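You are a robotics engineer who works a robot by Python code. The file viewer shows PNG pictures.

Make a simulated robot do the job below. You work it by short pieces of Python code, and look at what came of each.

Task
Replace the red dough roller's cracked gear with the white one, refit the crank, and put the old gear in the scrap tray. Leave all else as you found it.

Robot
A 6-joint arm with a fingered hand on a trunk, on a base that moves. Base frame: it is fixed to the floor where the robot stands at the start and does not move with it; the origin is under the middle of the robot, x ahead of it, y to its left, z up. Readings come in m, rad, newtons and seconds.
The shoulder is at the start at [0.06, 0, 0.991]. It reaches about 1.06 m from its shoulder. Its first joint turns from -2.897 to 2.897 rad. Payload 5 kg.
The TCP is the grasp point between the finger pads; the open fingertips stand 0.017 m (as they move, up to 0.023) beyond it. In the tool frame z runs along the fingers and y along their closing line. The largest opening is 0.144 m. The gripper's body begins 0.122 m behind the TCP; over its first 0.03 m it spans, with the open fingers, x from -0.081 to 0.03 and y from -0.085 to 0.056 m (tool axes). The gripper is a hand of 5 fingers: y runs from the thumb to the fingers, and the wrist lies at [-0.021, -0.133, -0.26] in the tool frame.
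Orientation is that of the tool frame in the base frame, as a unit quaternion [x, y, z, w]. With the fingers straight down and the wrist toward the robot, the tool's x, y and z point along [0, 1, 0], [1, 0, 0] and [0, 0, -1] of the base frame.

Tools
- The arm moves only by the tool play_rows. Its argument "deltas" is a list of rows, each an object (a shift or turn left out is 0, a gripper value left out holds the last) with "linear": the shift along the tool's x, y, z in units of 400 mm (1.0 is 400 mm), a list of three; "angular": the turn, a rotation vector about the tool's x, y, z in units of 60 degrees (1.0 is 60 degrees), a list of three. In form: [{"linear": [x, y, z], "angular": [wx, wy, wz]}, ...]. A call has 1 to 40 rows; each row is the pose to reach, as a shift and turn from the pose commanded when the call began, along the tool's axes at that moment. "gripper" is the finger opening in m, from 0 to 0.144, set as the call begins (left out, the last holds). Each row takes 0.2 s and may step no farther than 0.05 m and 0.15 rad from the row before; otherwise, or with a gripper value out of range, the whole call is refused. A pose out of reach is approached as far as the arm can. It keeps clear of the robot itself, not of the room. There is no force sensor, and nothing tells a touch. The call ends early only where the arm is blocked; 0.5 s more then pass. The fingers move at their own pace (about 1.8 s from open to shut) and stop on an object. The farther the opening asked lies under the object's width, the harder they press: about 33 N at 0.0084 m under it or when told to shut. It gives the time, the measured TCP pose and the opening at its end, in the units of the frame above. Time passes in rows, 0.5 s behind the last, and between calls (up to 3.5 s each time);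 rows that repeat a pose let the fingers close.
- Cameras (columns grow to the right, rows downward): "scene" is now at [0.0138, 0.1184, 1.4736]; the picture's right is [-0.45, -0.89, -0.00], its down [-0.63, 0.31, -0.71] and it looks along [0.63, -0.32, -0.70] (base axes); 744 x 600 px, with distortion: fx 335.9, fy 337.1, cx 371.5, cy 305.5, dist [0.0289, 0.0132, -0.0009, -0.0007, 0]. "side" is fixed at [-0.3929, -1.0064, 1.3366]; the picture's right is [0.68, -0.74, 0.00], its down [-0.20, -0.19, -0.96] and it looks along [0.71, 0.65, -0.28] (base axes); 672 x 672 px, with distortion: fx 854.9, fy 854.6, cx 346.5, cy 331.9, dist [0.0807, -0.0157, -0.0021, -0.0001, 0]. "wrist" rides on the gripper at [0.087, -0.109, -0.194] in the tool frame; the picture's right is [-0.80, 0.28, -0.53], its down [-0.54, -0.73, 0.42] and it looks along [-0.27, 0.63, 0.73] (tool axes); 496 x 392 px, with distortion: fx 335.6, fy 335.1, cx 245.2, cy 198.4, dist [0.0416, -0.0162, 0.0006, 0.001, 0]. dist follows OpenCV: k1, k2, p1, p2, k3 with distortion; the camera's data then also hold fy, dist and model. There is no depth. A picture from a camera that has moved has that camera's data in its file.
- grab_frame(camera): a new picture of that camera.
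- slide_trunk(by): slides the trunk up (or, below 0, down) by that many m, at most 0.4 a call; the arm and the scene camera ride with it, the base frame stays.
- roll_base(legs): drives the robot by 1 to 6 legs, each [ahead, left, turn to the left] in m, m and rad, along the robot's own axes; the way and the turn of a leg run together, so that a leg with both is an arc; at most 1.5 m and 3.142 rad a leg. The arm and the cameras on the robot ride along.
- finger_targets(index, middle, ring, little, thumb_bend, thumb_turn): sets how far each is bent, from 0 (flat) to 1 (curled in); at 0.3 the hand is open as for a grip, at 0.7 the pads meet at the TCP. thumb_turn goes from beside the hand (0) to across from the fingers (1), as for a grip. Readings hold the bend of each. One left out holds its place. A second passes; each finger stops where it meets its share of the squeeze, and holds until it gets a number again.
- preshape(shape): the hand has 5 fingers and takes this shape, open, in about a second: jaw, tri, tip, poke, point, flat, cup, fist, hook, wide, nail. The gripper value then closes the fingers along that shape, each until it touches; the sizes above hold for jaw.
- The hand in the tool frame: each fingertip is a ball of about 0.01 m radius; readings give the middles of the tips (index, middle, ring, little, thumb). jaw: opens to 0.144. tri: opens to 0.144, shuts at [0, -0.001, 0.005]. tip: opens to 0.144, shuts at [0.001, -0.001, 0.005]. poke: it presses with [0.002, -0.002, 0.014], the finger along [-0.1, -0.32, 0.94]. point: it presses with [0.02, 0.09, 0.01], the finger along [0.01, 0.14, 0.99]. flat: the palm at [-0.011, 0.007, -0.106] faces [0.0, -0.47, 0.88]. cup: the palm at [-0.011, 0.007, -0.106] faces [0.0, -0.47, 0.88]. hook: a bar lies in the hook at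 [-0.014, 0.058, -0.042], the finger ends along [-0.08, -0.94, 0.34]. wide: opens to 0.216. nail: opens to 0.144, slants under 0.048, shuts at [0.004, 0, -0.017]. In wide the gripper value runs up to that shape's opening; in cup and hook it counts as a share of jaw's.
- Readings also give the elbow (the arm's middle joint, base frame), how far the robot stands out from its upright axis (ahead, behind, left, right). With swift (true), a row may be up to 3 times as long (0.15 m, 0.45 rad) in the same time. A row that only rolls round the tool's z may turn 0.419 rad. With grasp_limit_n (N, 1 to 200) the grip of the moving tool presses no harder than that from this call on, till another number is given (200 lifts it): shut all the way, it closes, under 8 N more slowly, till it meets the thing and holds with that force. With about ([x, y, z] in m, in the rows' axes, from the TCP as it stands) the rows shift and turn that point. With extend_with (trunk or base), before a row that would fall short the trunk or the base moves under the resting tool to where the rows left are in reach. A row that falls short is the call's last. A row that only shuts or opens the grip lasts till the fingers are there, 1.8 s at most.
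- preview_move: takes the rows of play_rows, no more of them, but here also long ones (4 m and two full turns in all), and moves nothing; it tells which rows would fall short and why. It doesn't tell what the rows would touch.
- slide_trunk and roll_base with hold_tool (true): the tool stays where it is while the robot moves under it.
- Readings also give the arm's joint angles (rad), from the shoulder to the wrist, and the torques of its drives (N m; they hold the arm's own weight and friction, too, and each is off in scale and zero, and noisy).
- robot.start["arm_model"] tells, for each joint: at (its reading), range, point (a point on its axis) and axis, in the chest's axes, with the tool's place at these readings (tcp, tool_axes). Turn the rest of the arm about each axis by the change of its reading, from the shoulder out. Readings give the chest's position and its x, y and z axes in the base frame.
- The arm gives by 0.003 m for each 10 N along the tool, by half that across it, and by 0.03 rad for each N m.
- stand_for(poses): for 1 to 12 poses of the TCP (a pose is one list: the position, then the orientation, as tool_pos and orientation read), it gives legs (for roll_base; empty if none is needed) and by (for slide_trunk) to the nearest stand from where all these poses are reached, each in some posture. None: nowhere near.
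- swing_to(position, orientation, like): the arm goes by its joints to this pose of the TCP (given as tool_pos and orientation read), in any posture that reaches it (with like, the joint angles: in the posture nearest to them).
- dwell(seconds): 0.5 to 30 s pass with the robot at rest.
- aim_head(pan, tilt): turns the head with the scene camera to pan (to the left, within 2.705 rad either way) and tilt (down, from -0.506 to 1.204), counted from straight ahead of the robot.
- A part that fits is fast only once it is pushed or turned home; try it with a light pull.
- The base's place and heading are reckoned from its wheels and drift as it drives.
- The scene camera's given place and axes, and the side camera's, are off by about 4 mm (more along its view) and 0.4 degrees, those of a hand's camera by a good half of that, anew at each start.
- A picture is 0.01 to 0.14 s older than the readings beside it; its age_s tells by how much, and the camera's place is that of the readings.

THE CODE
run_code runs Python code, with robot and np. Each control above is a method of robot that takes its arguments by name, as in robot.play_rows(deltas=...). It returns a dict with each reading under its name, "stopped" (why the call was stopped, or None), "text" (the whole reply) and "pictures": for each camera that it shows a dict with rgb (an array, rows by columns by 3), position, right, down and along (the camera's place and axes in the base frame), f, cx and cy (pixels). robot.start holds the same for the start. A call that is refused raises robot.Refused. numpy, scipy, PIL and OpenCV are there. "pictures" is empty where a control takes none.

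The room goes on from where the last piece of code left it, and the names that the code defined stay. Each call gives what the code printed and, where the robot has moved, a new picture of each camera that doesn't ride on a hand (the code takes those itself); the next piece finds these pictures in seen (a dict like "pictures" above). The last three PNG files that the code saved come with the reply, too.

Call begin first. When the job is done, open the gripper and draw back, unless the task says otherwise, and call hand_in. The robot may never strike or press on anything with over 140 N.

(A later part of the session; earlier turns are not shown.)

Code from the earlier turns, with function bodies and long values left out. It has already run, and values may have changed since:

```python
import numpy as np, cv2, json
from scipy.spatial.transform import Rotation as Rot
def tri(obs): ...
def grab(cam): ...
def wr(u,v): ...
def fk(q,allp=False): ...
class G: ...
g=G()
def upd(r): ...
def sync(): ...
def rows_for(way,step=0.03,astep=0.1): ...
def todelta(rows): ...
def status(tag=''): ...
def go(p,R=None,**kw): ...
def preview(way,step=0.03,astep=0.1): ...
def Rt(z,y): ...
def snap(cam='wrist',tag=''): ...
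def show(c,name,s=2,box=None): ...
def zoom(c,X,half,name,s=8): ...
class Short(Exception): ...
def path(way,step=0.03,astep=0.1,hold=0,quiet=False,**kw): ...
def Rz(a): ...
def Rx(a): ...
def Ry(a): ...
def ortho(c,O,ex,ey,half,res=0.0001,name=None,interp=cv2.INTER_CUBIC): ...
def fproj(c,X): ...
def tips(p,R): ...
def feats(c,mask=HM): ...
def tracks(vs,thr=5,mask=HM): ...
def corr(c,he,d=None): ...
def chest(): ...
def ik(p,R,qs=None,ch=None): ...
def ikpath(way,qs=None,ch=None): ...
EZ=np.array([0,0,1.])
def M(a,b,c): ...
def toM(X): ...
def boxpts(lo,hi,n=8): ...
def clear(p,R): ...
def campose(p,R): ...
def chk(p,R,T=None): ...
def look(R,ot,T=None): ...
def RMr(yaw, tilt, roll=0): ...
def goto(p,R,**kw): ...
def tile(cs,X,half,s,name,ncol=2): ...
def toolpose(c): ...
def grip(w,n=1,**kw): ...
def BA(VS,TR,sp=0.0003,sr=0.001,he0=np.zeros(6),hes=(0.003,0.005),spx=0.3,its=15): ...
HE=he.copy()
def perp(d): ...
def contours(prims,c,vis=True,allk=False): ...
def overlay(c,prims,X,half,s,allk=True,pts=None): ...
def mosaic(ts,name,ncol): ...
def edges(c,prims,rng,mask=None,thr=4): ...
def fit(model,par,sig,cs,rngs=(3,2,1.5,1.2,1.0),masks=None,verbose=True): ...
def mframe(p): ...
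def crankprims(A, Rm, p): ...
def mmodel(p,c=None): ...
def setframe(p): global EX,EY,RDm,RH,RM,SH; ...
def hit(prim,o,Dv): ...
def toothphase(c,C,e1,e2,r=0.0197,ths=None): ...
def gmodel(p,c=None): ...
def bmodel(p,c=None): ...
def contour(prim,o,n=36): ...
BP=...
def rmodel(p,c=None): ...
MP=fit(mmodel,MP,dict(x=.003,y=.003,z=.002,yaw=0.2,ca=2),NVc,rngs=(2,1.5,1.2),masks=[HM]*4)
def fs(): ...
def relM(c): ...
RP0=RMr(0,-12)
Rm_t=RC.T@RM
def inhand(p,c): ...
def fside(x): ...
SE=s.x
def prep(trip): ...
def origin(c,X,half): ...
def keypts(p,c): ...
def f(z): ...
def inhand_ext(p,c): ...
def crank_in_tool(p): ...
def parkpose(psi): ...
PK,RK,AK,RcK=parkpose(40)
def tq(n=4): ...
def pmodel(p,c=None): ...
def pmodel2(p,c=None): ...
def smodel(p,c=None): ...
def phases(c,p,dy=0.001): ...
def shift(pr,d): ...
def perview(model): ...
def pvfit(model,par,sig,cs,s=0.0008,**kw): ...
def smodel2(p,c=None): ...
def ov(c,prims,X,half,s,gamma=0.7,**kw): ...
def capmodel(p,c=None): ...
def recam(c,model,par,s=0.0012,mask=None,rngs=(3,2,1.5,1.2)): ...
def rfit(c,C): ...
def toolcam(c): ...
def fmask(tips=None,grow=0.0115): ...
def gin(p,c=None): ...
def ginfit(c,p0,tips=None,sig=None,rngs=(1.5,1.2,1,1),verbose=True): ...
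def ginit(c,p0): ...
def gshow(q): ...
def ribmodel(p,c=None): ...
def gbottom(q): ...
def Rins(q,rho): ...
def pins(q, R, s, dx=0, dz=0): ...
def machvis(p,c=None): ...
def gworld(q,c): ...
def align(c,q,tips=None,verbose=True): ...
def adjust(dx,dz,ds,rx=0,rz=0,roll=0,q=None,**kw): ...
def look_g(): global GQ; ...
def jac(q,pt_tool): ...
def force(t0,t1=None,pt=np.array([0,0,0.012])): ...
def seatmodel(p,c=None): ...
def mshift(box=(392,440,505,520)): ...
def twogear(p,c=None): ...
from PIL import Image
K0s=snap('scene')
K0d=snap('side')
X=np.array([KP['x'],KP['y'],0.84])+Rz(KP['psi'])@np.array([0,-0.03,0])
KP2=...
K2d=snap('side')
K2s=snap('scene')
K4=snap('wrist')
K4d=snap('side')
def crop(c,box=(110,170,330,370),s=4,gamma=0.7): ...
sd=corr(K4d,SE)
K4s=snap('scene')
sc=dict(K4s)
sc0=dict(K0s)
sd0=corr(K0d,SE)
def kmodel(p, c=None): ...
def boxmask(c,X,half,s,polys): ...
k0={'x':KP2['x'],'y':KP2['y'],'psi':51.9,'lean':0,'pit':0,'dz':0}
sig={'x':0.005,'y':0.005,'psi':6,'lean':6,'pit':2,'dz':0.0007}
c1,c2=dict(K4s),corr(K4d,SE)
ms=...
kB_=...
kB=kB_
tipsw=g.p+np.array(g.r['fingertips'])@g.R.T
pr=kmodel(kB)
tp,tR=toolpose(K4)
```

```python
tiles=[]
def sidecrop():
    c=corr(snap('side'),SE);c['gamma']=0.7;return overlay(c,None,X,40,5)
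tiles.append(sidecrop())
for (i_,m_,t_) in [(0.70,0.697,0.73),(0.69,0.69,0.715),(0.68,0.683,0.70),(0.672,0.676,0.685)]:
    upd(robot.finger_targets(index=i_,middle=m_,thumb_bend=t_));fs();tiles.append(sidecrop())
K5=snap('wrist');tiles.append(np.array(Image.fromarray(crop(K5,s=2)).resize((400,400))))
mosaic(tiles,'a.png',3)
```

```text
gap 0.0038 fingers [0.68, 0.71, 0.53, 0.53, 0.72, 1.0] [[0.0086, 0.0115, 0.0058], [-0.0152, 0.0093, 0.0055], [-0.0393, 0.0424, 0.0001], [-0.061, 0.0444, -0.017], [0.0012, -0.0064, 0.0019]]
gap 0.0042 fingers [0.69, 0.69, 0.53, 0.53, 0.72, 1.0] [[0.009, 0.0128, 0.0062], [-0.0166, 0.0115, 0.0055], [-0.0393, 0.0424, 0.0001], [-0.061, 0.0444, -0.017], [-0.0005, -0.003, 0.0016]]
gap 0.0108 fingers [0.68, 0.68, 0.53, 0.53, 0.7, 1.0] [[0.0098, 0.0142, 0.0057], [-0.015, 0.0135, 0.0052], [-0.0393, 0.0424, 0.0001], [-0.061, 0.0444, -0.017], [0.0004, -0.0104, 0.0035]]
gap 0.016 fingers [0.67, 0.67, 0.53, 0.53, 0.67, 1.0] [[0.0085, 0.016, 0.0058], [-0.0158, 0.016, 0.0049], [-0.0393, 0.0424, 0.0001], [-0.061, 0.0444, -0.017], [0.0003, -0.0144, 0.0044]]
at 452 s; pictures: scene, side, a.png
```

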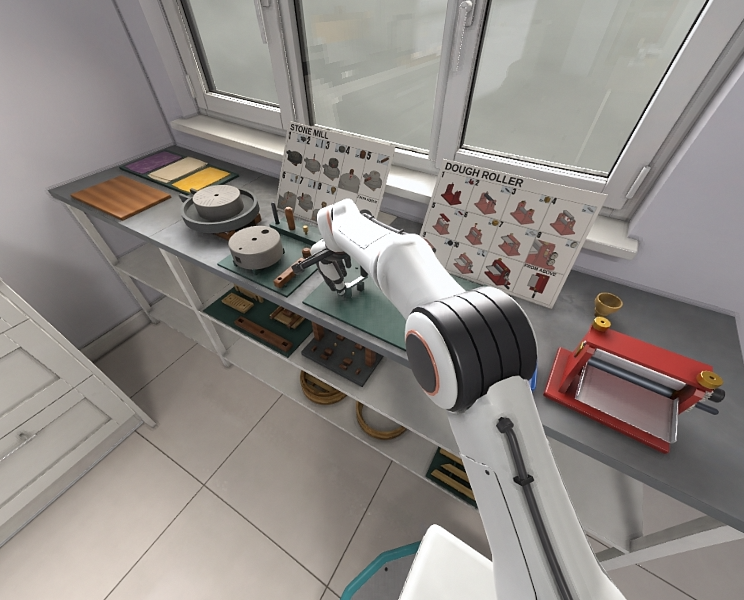

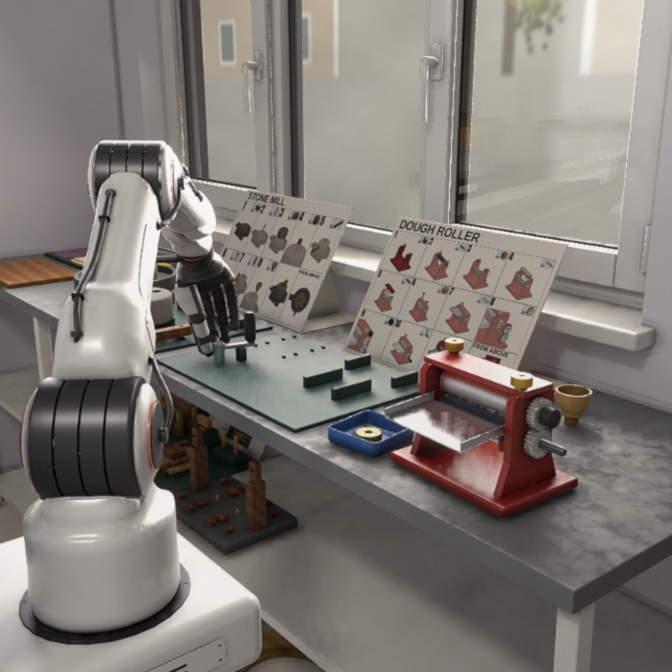

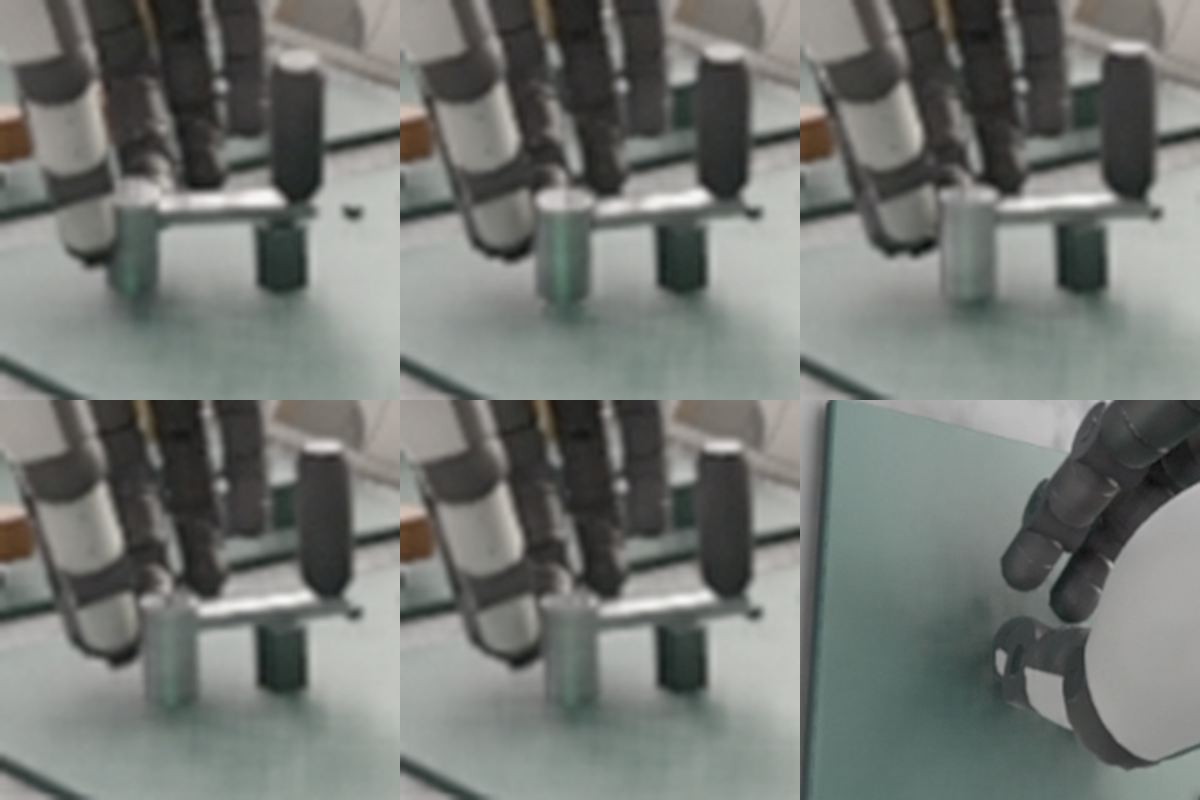

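```python
upd(robot.finger_targets(index=0.63,middle=0.63,thumb_bend=0.63));fs()
upd(robot.finger_targets(index=0.53,middle=0.53,thumb_bend=0.53));fs()
K6=snap('wrist');t6=sidecrop()
go(g.pc+np.array([0,0,0.05]),RK,step=0.01,hold=2)
K7=snap('wrist');K7d=snap('side');K7s=snap('scene')
kC=fit(kmodel,{**k0,'x':k0['x']+0.004,'y':k0['y']-0.018,'psi':60},sig,[dict(K7s),corr(K7d,SE)],rngs=(3,2.5,2,1.5,1.2,1.0))
c1,c2=dict(K7s),corr(K7d,SE);c1['gamma']=c2['gamma']=0.7
mosaic([overlay(c1,kmodel(kC),X,40,10),overlay(c2,kmodel(kC),X,50,8),ov(K6,kmodel(kC),X,100,4),ov(K7,kmodel(kC),X,100,4)],'a.png',2)
```

```text
gap 0.0319 fingers [0.63, 0.63, 0.53, 0.53, 0.62, 1.0] [[0.0094, 0.0215, 0.0064], [-0.016, 0.0225, 0.0062], [-0.0393, 0.0424, 0.0001], [-0.061, 0.0444, -0.017], [-0.0009, -0.0223, 0.0034]]
gap 0.067 fingers [0.53, 0.53, 0.53, 0.53, 0.55, 1.0] [[0.0084, 0.0404, 0.0058], [-0.0158, 0.0406, 0.0061], [-0.0393, 0.0424, 0.0001], [-0.061, 0.0444, -0.017], [-0.0036, -0.0413, 0.0043]]
 t 455.8 p [0.5945 0.2733 0.8883] err mm [-1.6  0.4  3. ] rot deg [ 0.   -0.22 -0.18] gap 0.067 stopped None
{'x': (np.float64(0.6048), 0.0004), 'y': (np.float64(0.2512), 0.0005), 'psi': (np.float64(67.5656), 0.5732), 'lean': (np.float64(0.4649), 0.6239), 'pit': (np.float64(-0.372), 0.3364), 'dz': (np.float64(-0.0003), 0.0003)} n [103, 110] med px 0.26
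at 456 s; pictures: scene, side, a.png
```

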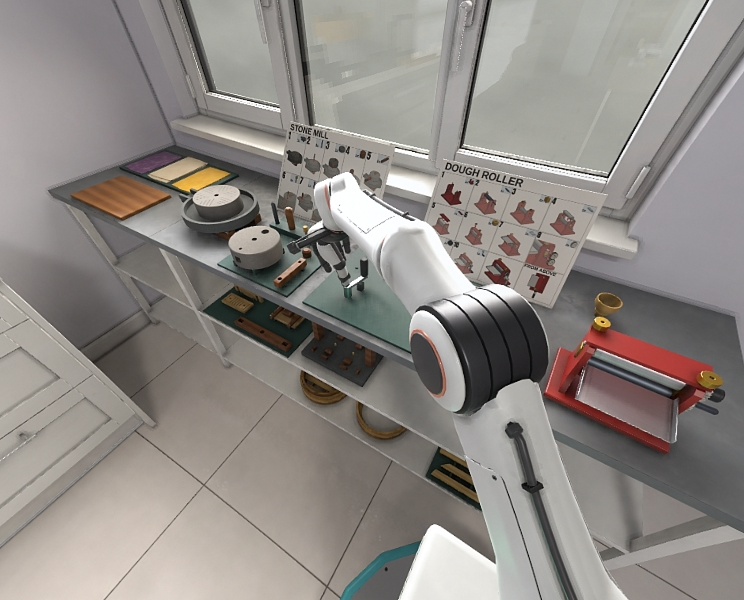

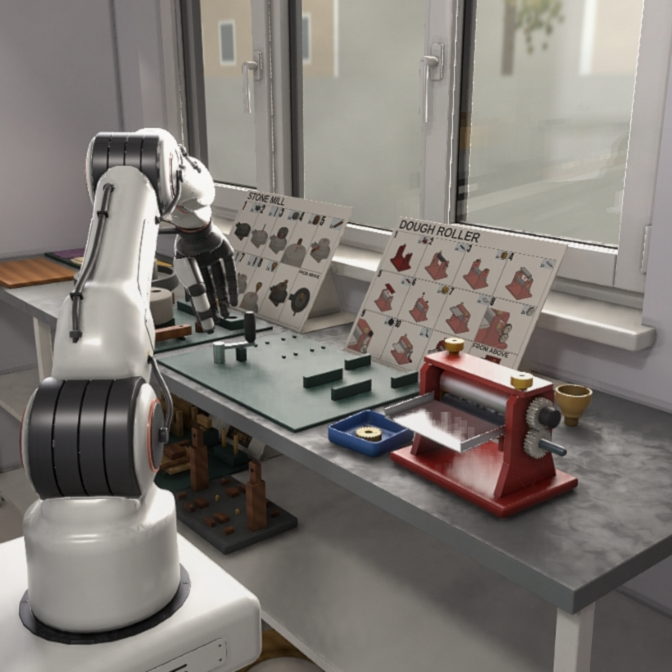

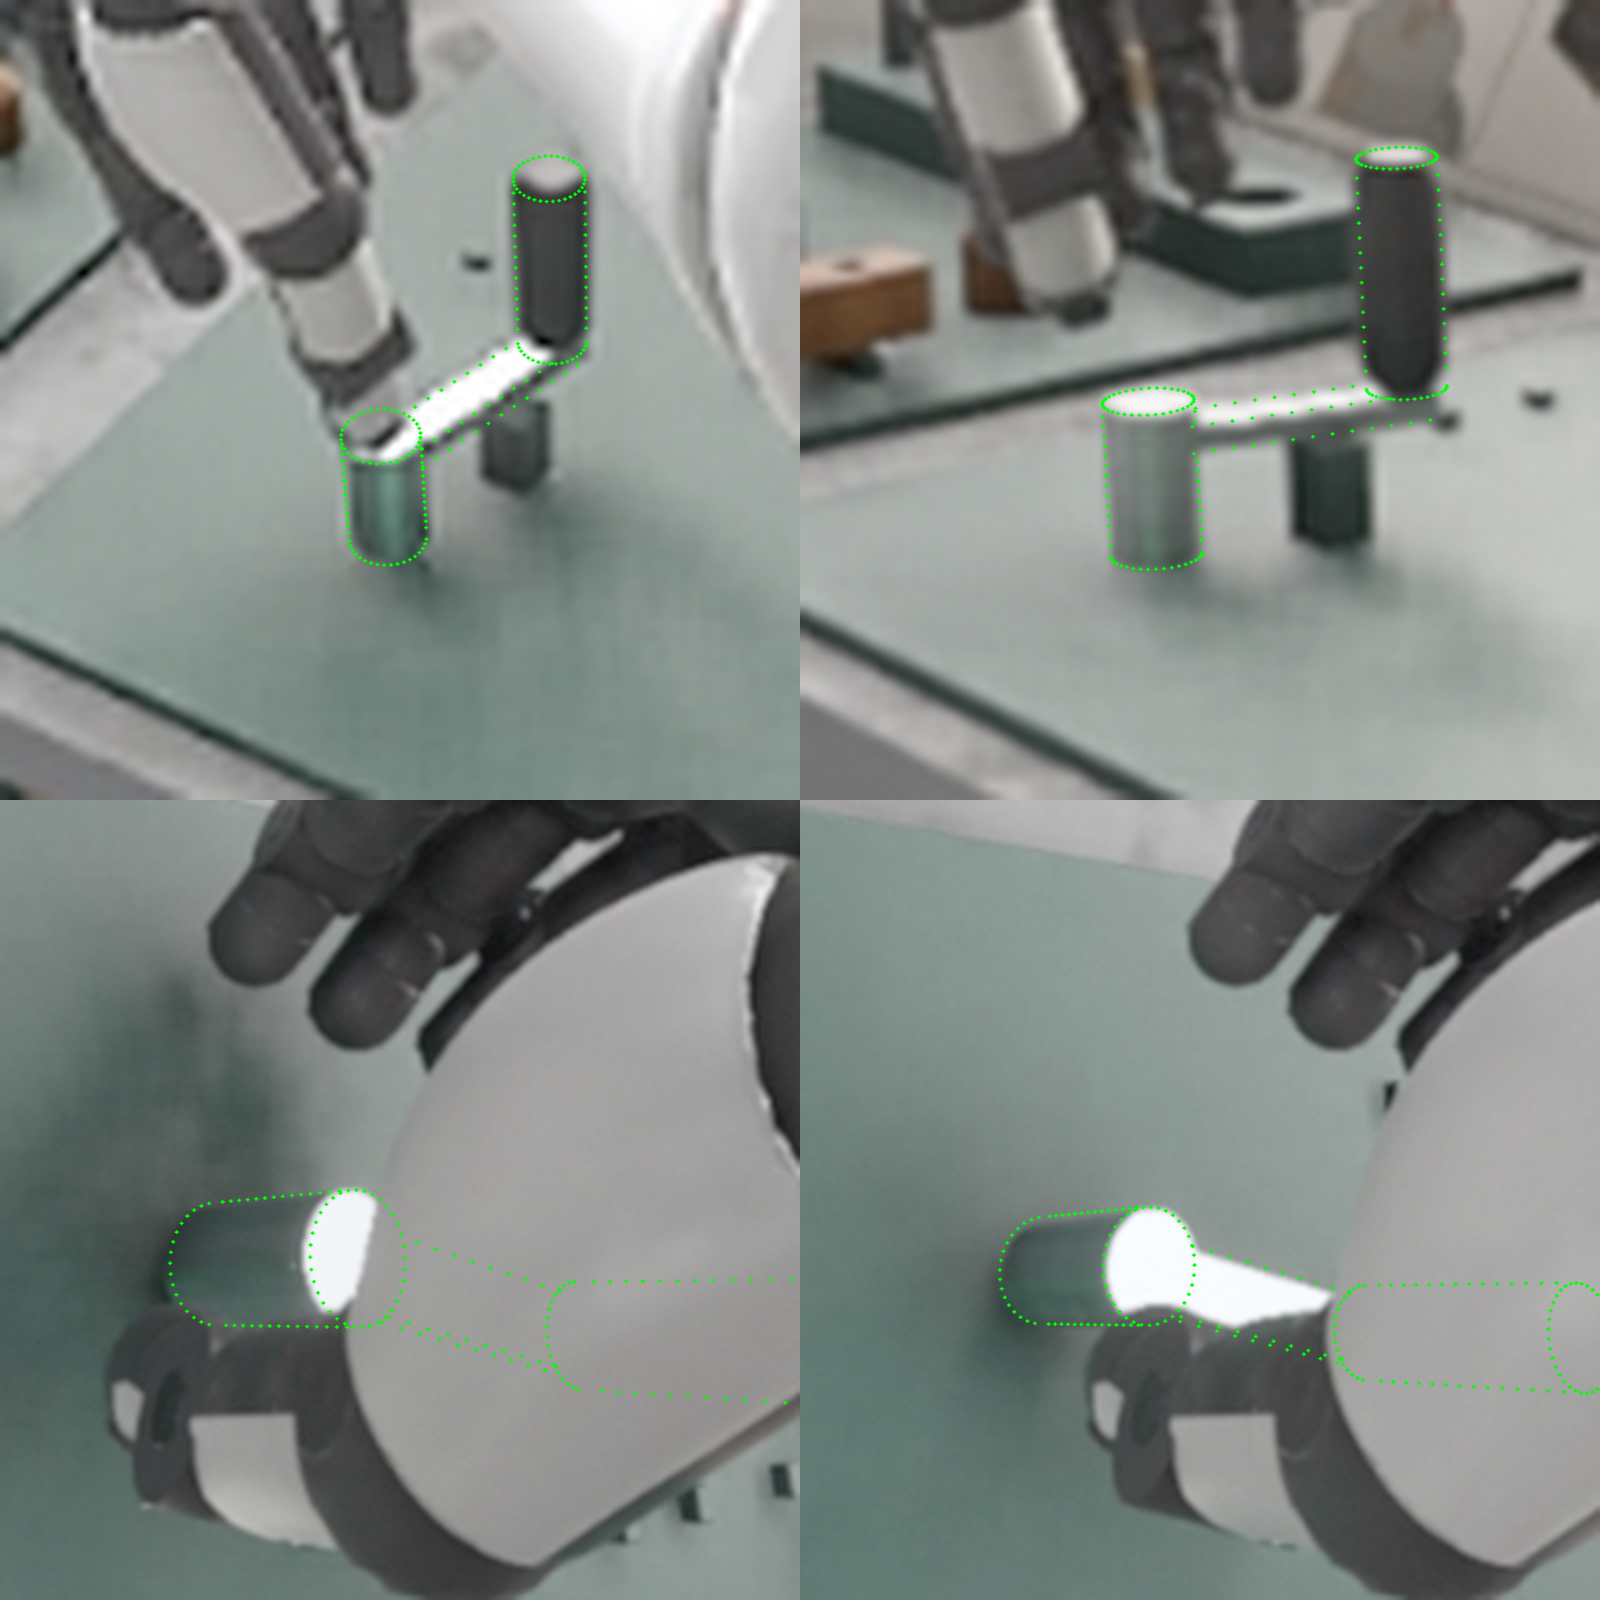

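```python
A_t2=None
ey_t=Rm_t[:,1];ez_t=Rm_t[:,2]
# axis point at the arm's mid plane (30 mm from the open end), in the tool frame
H30=np.array([0.0115,0.0,-0.0016])
print('heights of tips above open end',[round(0.030+(H30-np.array(t))@ey_t,4) for t in ([0.009,0.02,0.006],[-0.016,0.017,0.0058],[0,-0.017,0.004])],
      'along arm',[round((H30-np.array(t))@ez_t,4) for t in ([0.009,0.02,0.006],[-0.016,0.017,0.0058],[0,-0.017,0.004])])
def pickpose(k,z0=0.8085):
    R=Rz(k['psi']+9.91)@RP0;return np.array([k['x'],k['y'],z0+0.030])-R@H30,R
PG2,RG2=pickpose({**kC,'psi':68.5})
ikpath([(g.pc+np.array([0,0,0.04]),RK),(PG2+np.array([0,0,0.10]),RG2),(PG2,RG2)])
go(g.pc+np.array([0,0,0.05]),RK,step=0.02)
upd(robot.preshape(shape='jaw'));grip(0.062,2,grasp_limit_n=22);fs()
go(PG2+np.array([0,0,0.10]),RG2,hold=2);L0=snap('wrist');L0d=snap('side');L0s=snap('scene')
go(PG2+np.array([0,0,0.05]),RG2,step=0.015,hold=2);L1=snap('wrist');fm=fmask()
kD=fit(kmodel,kC,{'x':0.004,'y':0.004,'psi':4,'lean':1.0,'pit':0.7,'dz':0.001},[corr(L0,HE),corr(L1,HE),corr(K7,HE)],masks=[fm,fm,fm],rngs=(3,2,1.5,1.2,1.0))
X=np.array([kD['x'],kD['y'],0.84])+Rz(kD['psi'])@np.array([0,-0.03,0])
mosaic([ov(L0,kmodel(kD),X,100,4),ov(L1,kmodel(kD),X,100,4)],'a.png',2)
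```

```text
heights of tips above open end [np.float64(0.0231), np.float64(0.0285), np.float64(0.0269)] along arm [np.float64(0.004), np.float64(0.0284), np.float64(0.0124)]
[0.596 0.273 0.925] q [-0.93  0.75  0.    0.98 -0.34  0.96 -0.42] e 0.0000  min|q6| 0.96 elbow [ 0.21 -0.09  1.22] wrist [0.51 0.2  1.19]
[0.616 0.247 0.939] q [-0.83  0.67  0.    1.1   0.01  0.84 -0.93] e 0.0000  min|q6| 0.84 elbow [ 0.22 -0.12  1.24] wrist [0.54 0.14 1.2 ]
[0.616 0.247 0.839] q [-0.83  0.74  0.    1.23  0.15  0.61 -0.96] e 0.0000  min|q6| 0.61 elbow [ 0.23 -0.11  1.22] wrist [0.54 0.14 1.1 ]
 t 456.9 p [0.5933 0.2731 0.9378] err mm [-2.8  0.2  2.5] rot deg [-0.11 -0.17 -0.05] gap 0.067 stopped None
gap 0.0621 jaw [0.53, 0.53, 0.53, 0.53, 0.52, 1.0] [[0.0079, 0.0408, 0.006], [-0.0155, 0.0412, 0.0056], [-0.0391, 0.0424, 0.0007], [-0.0602, 0.0445, -0.0176], [0.0007, -0.042, 0.0038]]
 t 461.2 p [0.6139 0.2482 0.9406] err mm [-1.7  1.3  1.3] rot deg [-0.09 -0.14  0.05] gap 0.0618 stopped None
 t 462.5 p [0.6142 0.2461 0.892 ] err mm [-1.4 -0.8  2.7] rot deg [-0.09 -0.14  0.05] gap 0.0618 stopped None
{'x': (np.float64(0.6032), 0.0003), 'y': (np.float64(0.2497), 0.0001), 'psi': (np.float64(68.463), 0.1326), 'lean': (np.float64(-1.8216), 0.2047), 'pit': (np.float64(1.0834), 0.2898), 'dz': (np.float64(-0.002), 0.0003)} n [88, 66, 31] med px 0.27
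at 463 s; pictures: scene, side, a.png
```

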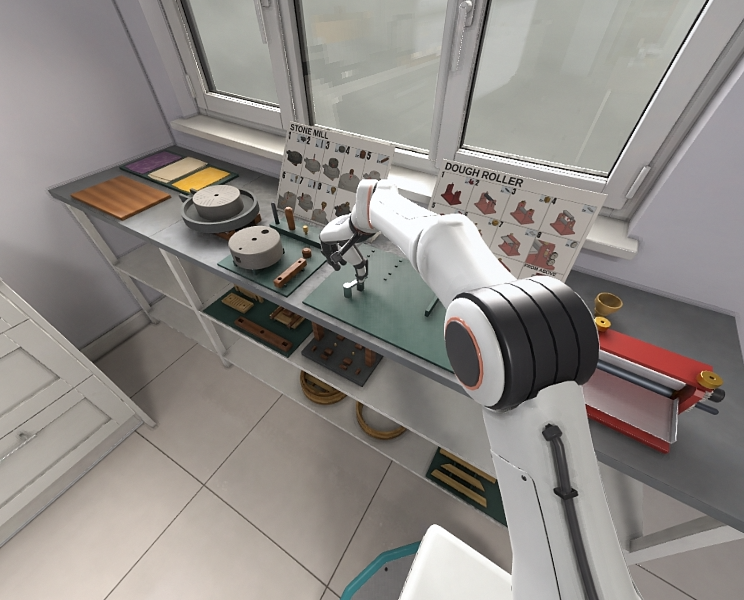

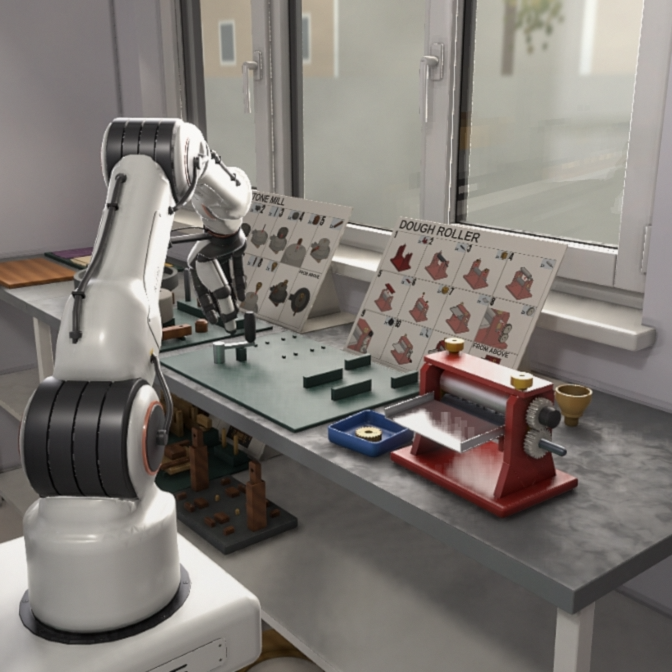

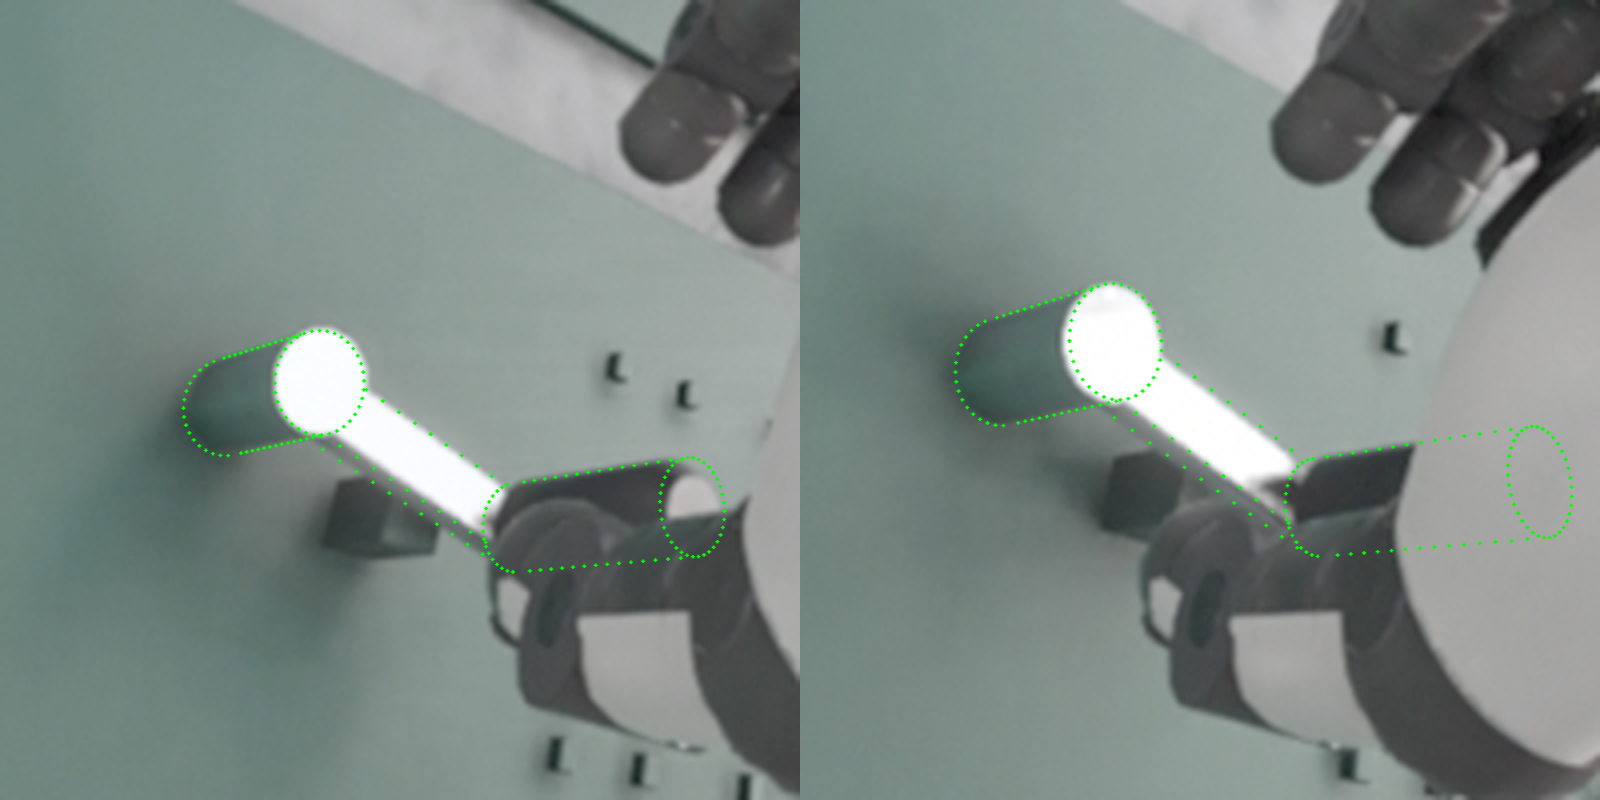

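```python
pr=kmodel(kD);ax=(pr[0][2]-pr[0][1]);ax/=np.linalg.norm(ax);Hw=pr[0][1]+0.030*ax;print(Hw)
Hw[2]=0.8372
RG2=Rz(kD['psi']+9.91)@RP0;PG2=Hw-RG2@H30;print(PG2)
TF=np.array(g.r['joint torques'])
off=np.array([0.0012,0,-0.0018])
go(PG2+off+np.array([0,0,0.02]),RG2,step=0.01,hold=1)
go(PG2+off,RG2,step=0.006,hold=2);print(force(TF))
L2=snap('wrist');L2d=snap('side');fm=fmask()
kE=fit(kmodel,kD,{'x':0.002,'y':0.002,'psi':0.3,'lean':0.5,'pit':0.5,'dz':0.001},[corr(L2,HE)],masks=[fm],rngs=(3,2,1.5,1.2,1.0))
def h30(k,c,model=kmodel):
    pr=model(k);ax=(pr[0][2]-pr[0][1]);ax/=np.linalg.norm(ax);tp,tR=toolpose(c);return tR.T@(pr[0][1]+0.030*ax-tp),tR.T@(-ax)
print('H30 in tool',h30(kE,L2),'want',H30, 'from kD',h30(kD,L2))
sd=corr(L2d,SE);sd['gamma']=0.7;tipsw=g.p+np.array(g.r['fingertips'])@g.R.T
mosaic([ov(L2,kmodel(kE),X,100,4,pts=tipsw),overlay(sd,kmodel(kE),X,50,8,pts=tipsw)],'a.png',2)
```

```text
[0.6041 0.2504 0.8369]
[0.6148 0.2461 0.838 ]
 t 463.9 p [0.6134 0.2474 0.8594] err mm [-2.6  1.3  3.2] rot deg [-0.09 -0.14  0.09] gap 0.0618 stopped None
 t 465.1 p [0.6133 0.2472 0.8396] err mm [-2.7  1.1  3.4] rot deg [-0.09 -0.14  0.09] gap 0.0618 stopped None
[ 0.4  0.2 -0.8]
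{'x': (np.float64(0.6059), 0.0009), 'y': (np.float64(0.2475), 0.0005), 'psi': (np.float64(68.6557), 0.3258), 'lean': (np.float64(-1.0894), 0.5219), 'pit': (np.float64(-0.2266), 0.4377), 'dz': (np.float64(-0.0012), 0.0009)} n [47] med px 0.12
H30 in tool (array([0.0093, 0.0002, 0.    ]), array([ 0.2071, -0.0177,  0.9782])) want [ 0.0115  0.     -0.0016] from kD (array([0.012 , 0.0016, 0.0001]), array([ 0.2294, -0.0305,  0.9728]))
at 465 s; pictures: scene, side, a.png
```

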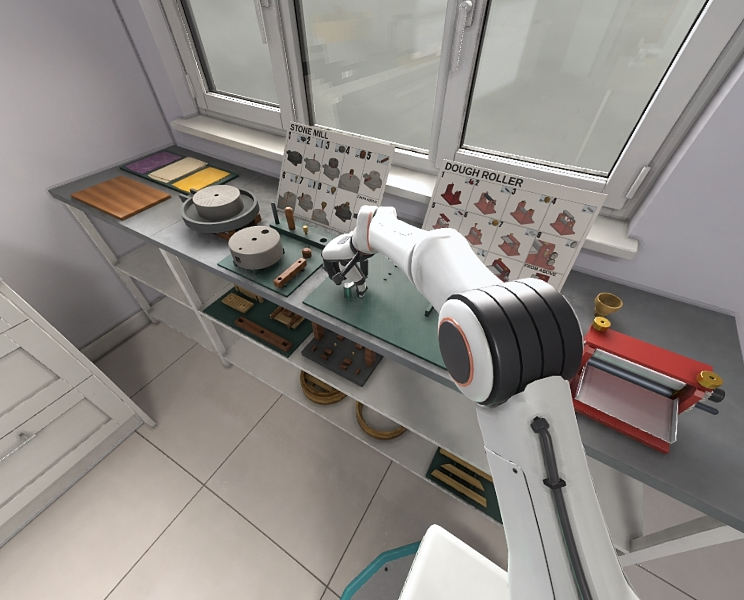

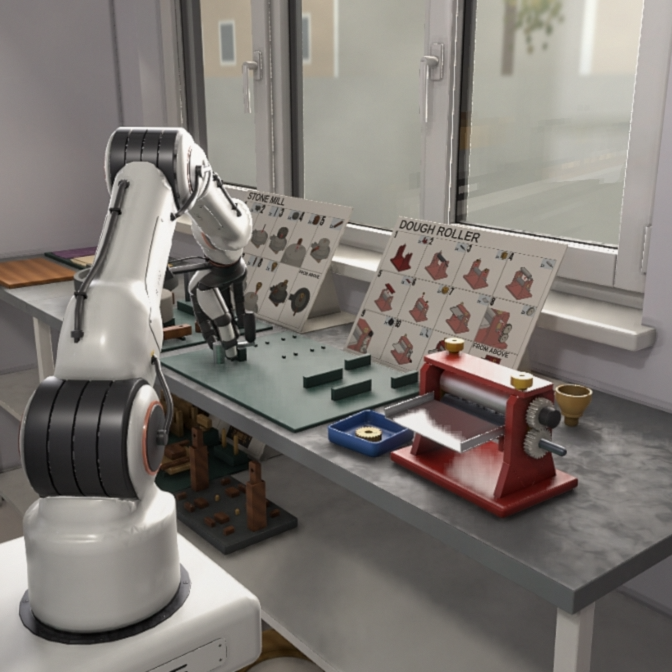

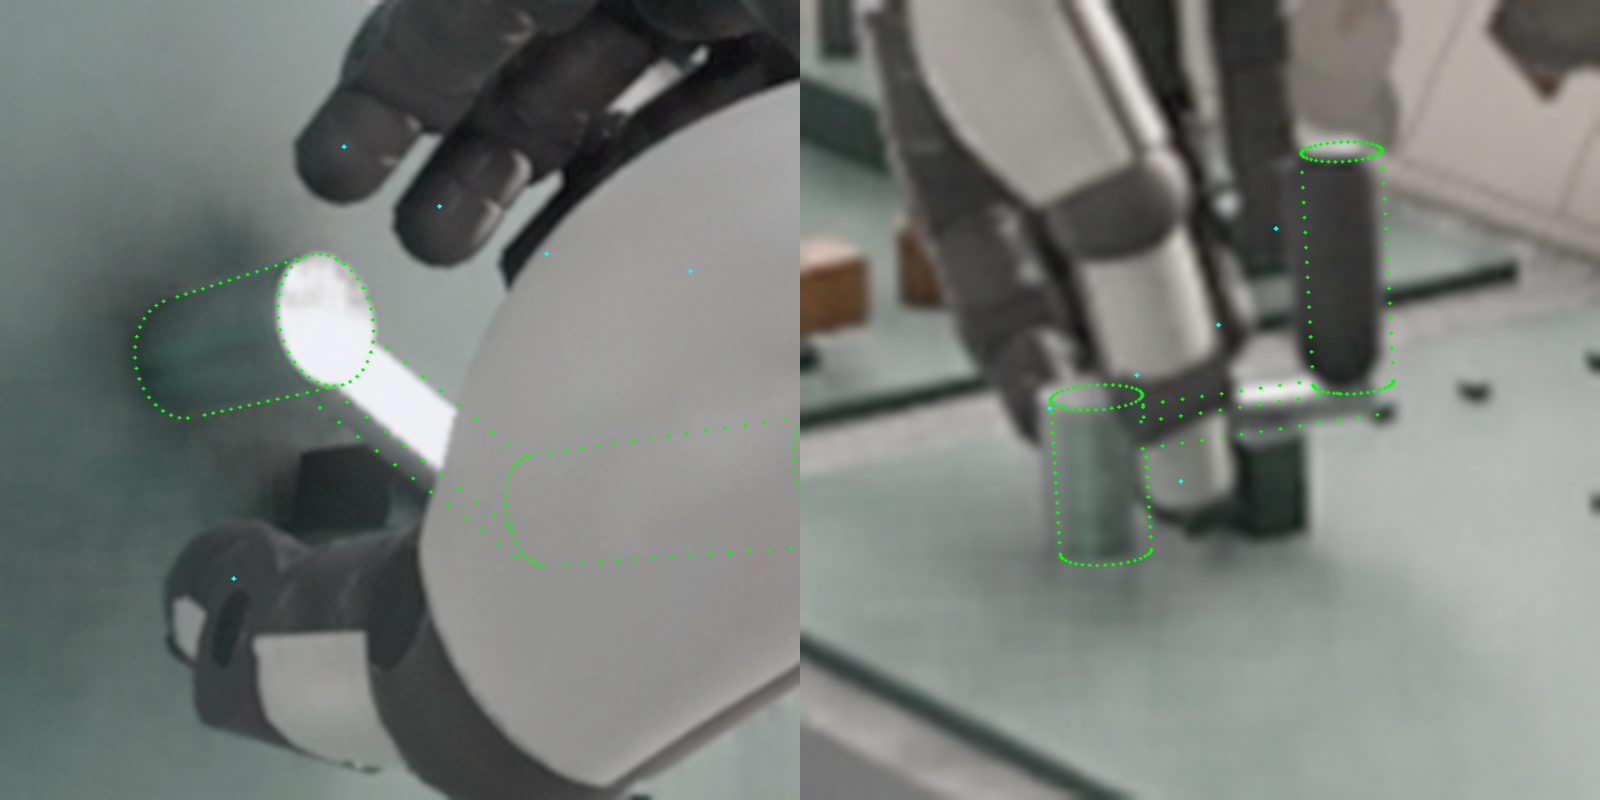

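```python
go(g.pc+RG2@np.array([-0.0025,0.0,0.0018]),RG2,hold=3)
upd(robot.finger_targets(index=0.60,middle=0.615,thumb_bend=0.615));upd(robot.dwell(seconds=0.6));fs()
L3=snap('wrist');L3d=snap('side');fm=fmask()
kE=fit(kmodel,kD,{'x':0.002,'y':0.002,'psi':0.3,'lean':0.5,'pit':0.5,'dz':0.001},[corr(L3,HE)],masks=[fm],rngs=(3,2,1.5,1.2,1.0))
print('H30 in tool',h30(kE,L3),'want',H30, 'from kD',h30(kD,L3))
sd=corr(L3d,SE);sd['gamma']=0.7;tipsw=g.p+np.array(g.r['fingertips'])@g.R.T
mosaic([ov(L3,kmodel(kE),X,100,4,pts=tipsw),overlay(sd,kmodel(kC),X,50,8,pts=tipsw)],'a.png',2)
```

```text
t 466.0 p [0.617  0.2441 0.8374] err mm [-1.7 -1.   2.4] rot deg [-0.09 -0.14  0.09] gap 0.0618 stopped None
gap 0.0414 fingers [0.6, 0.61, 0.53, 0.53, 0.58, 1.0] [[0.008, 0.0279, 0.0057], [-0.0163, 0.0265, 0.0055], [-0.0391, 0.0424, 0.0007], [-0.0602, 0.0445, -0.0176], [0.0029, -0.0273, 0.0041]]
{'x': (np.float64(0.6036), 0.0007), 'y': (np.float64(0.2489), 0.0003), 'psi': (np.float64(68.233), 0.362), 'lean': (np.float64(-1.5866), 0.3609), 'pit': (np.float64(0.9669), 0.3193), 'dz': (np.float64(-0.0014), 0.0008)} n [51] med px 0.12
H30 in tool (array([ 0.0128, -0.0002, -0.0029]), array([ 0.2285, -0.0277,  0.9732])) want [ 0.0115  0.     -0.0016] from kD (array([ 0.0135,  0.0005, -0.0026]), array([ 0.2303, -0.0319,  0.9726]))
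at 468 s; pictures: scene, side, a.png
```

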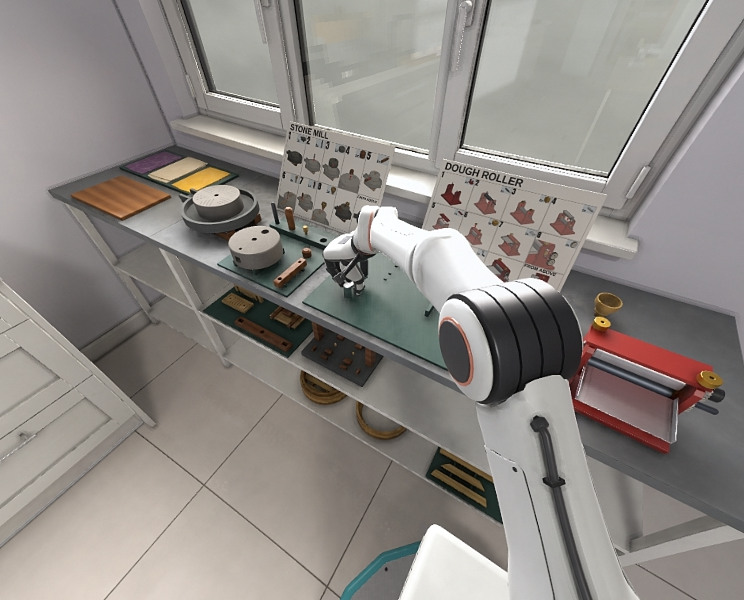

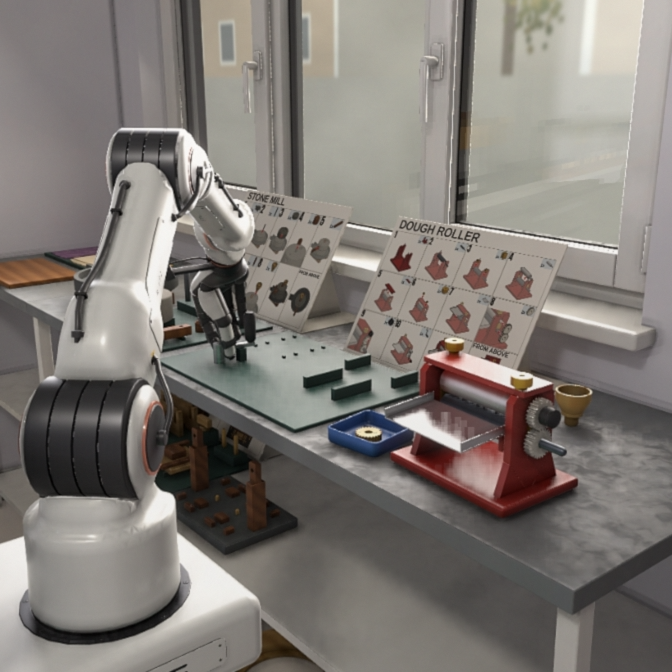

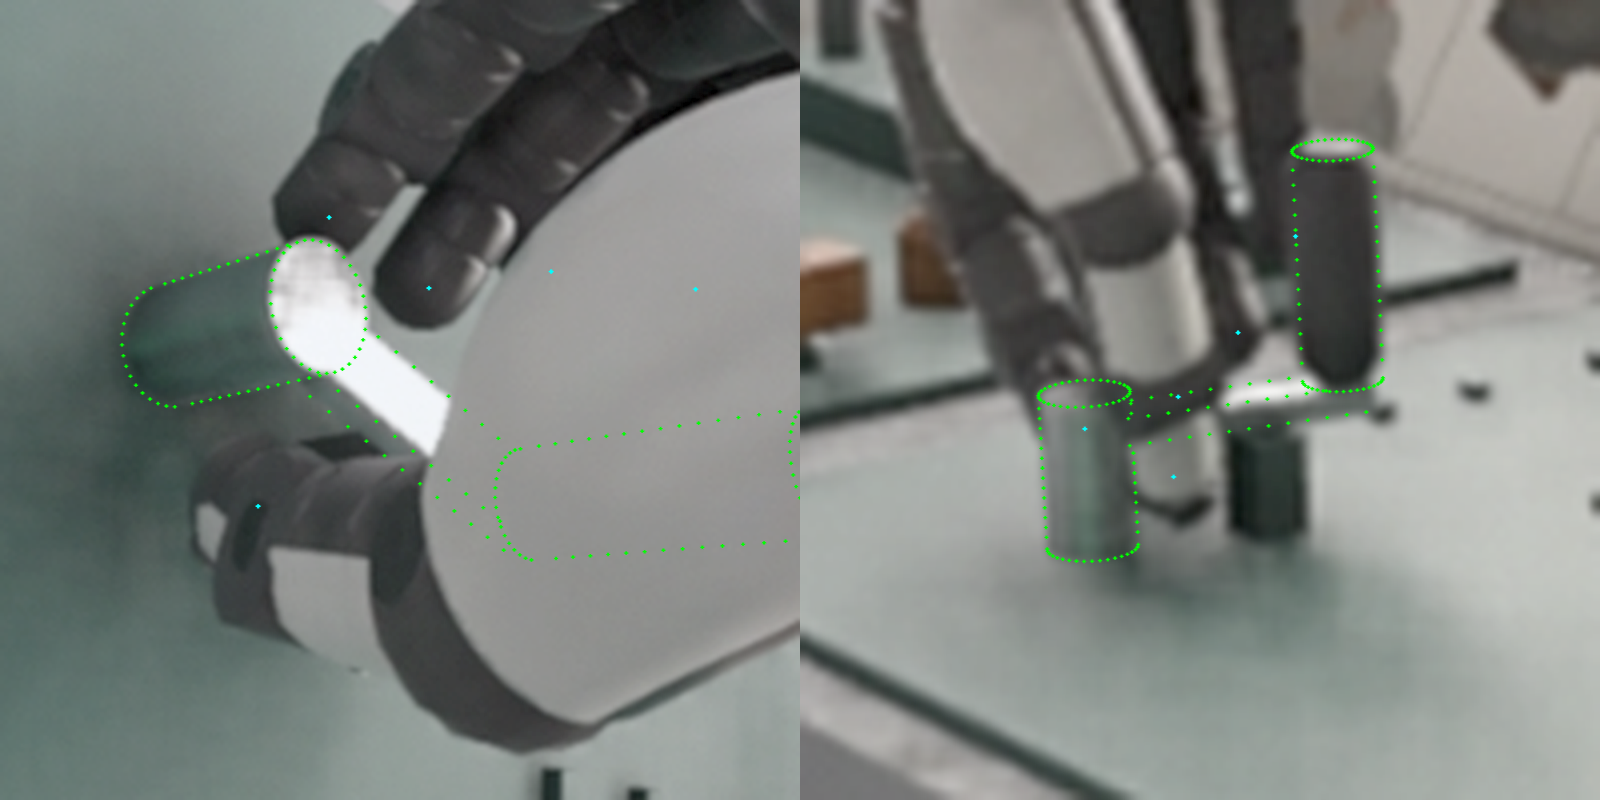

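```python
tiles=[]
def wtile(c=None):
    c=snap('wrist') if c is None else c
    return crop(c,box=(150,185,310,345),s=3)
for (i_,m_,t_) in [(0.622,0.642,0.648),(0.636,0.657,0.663),(0.648,0.669,0.675)]:
    upd(robot.finger_targets(index=i_,middle=m_,thumb_bend=t_));fs();tiles.append(wtile());tiles.append(np.array(Image.fromarray(sidecrop()).resize((480,480))))
mosaic(tiles[0::2]+tiles[1::2],'a.png',3)
```

```text
gap 0.0322 fingers [0.62, 0.64, 0.53, 0.53, 0.63, 1.0] [[0.0083, 0.0237, 0.0056], [-0.016, 0.0208, 0.0055], [-0.0391, 0.0424, 0.0007], [-0.0602, 0.0445, -0.0176], [0.0025, -0.0222, 0.0039]]
gap 0.0266 fingers [0.63, 0.65, 0.53, 0.53, 0.66, 1.0] [[0.008, 0.0224, 0.0056], [-0.0159, 0.0186, 0.005], [-0.0391, 0.0424, 0.0007], [-0.0602, 0.0445, -0.0176], [0.0031, -0.0188, 0.0042]]
gap 0.0231 fingers [0.64, 0.66, 0.53, 0.53, 0.67, 1.0] [[0.0076, 0.0212, 0.006], [-0.0157, 0.0171, 0.0055], [-0.0391, 0.0424, 0.0007], [-0.0602, 0.0445, -0.0176], [0.0026, -0.0159, 0.004]]
at 471 s; pictures: scene, side, a.png
```

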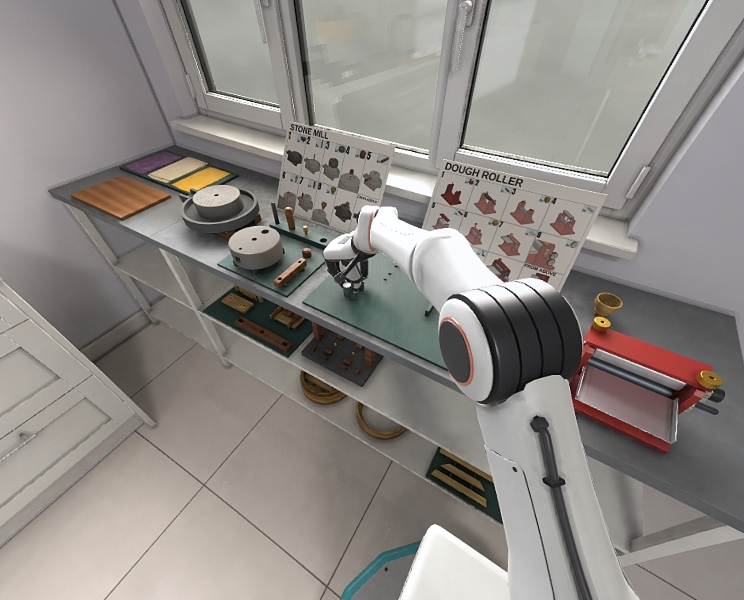

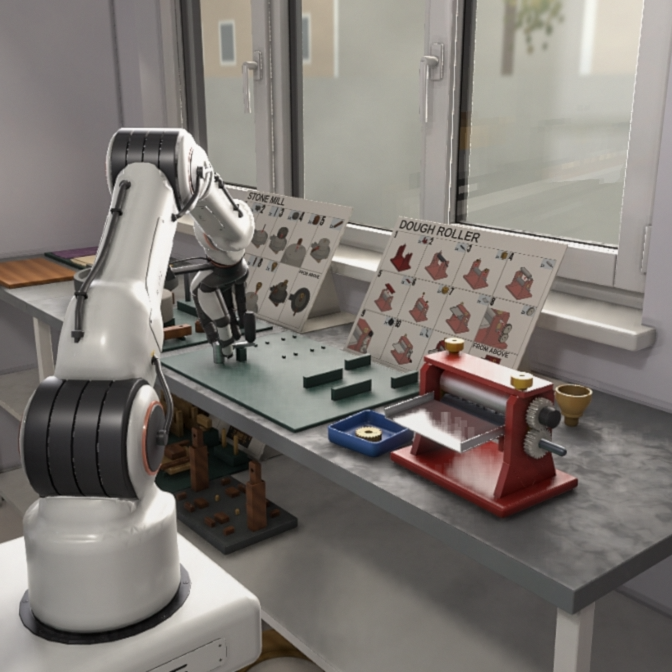

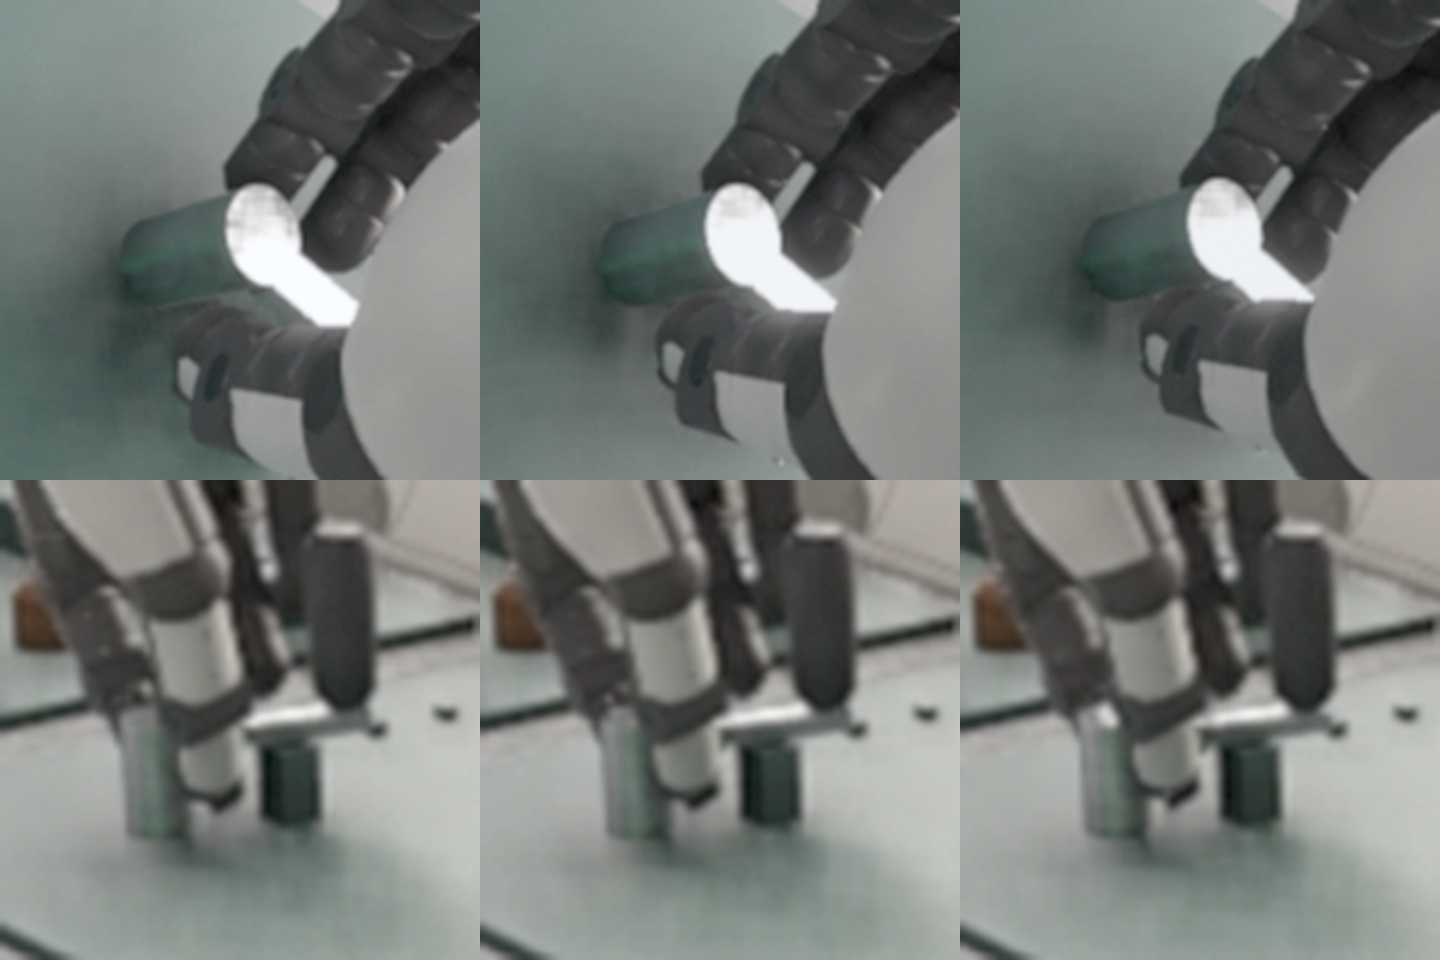

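```python
tiles=[]
for (i_,m_,t_) in [(0.660,0.681,0.685),(0.674,0.695,0.697)]:
    upd(robot.finger_targets(index=i_,middle=m_,thumb_bend=t_));fs();tiles.append(wtile());tiles.append(np.array(Image.fromarray(sidecrop()).resize((480,480))))
mosaic(tiles[0::2]+tiles[1::2],'a.png',2)
```

```text
gap 0.0195 fingers [0.64, 0.67, 0.53, 0.53, 0.69, 1.0] [[0.009, 0.0186, 0.0072], [-0.0152, 0.0142, 0.0074], [-0.0391, 0.0424, 0.0007], [-0.0602, 0.0445, -0.0176], [0.0006, -0.0149, 0.0053]]
gap 0.0191 fingers [0.66, 0.67, 0.53, 0.53, 0.68, 1.0] [[0.0091, 0.0164, 0.0061], [-0.0166, 0.0145, 0.0062], [-0.0391, 0.0424, 0.0007], [-0.0602, 0.0445, -0.0176], [-0.002, -0.0154, 0.0049]]
at 473 s; pictures: scene, side, a.png
```

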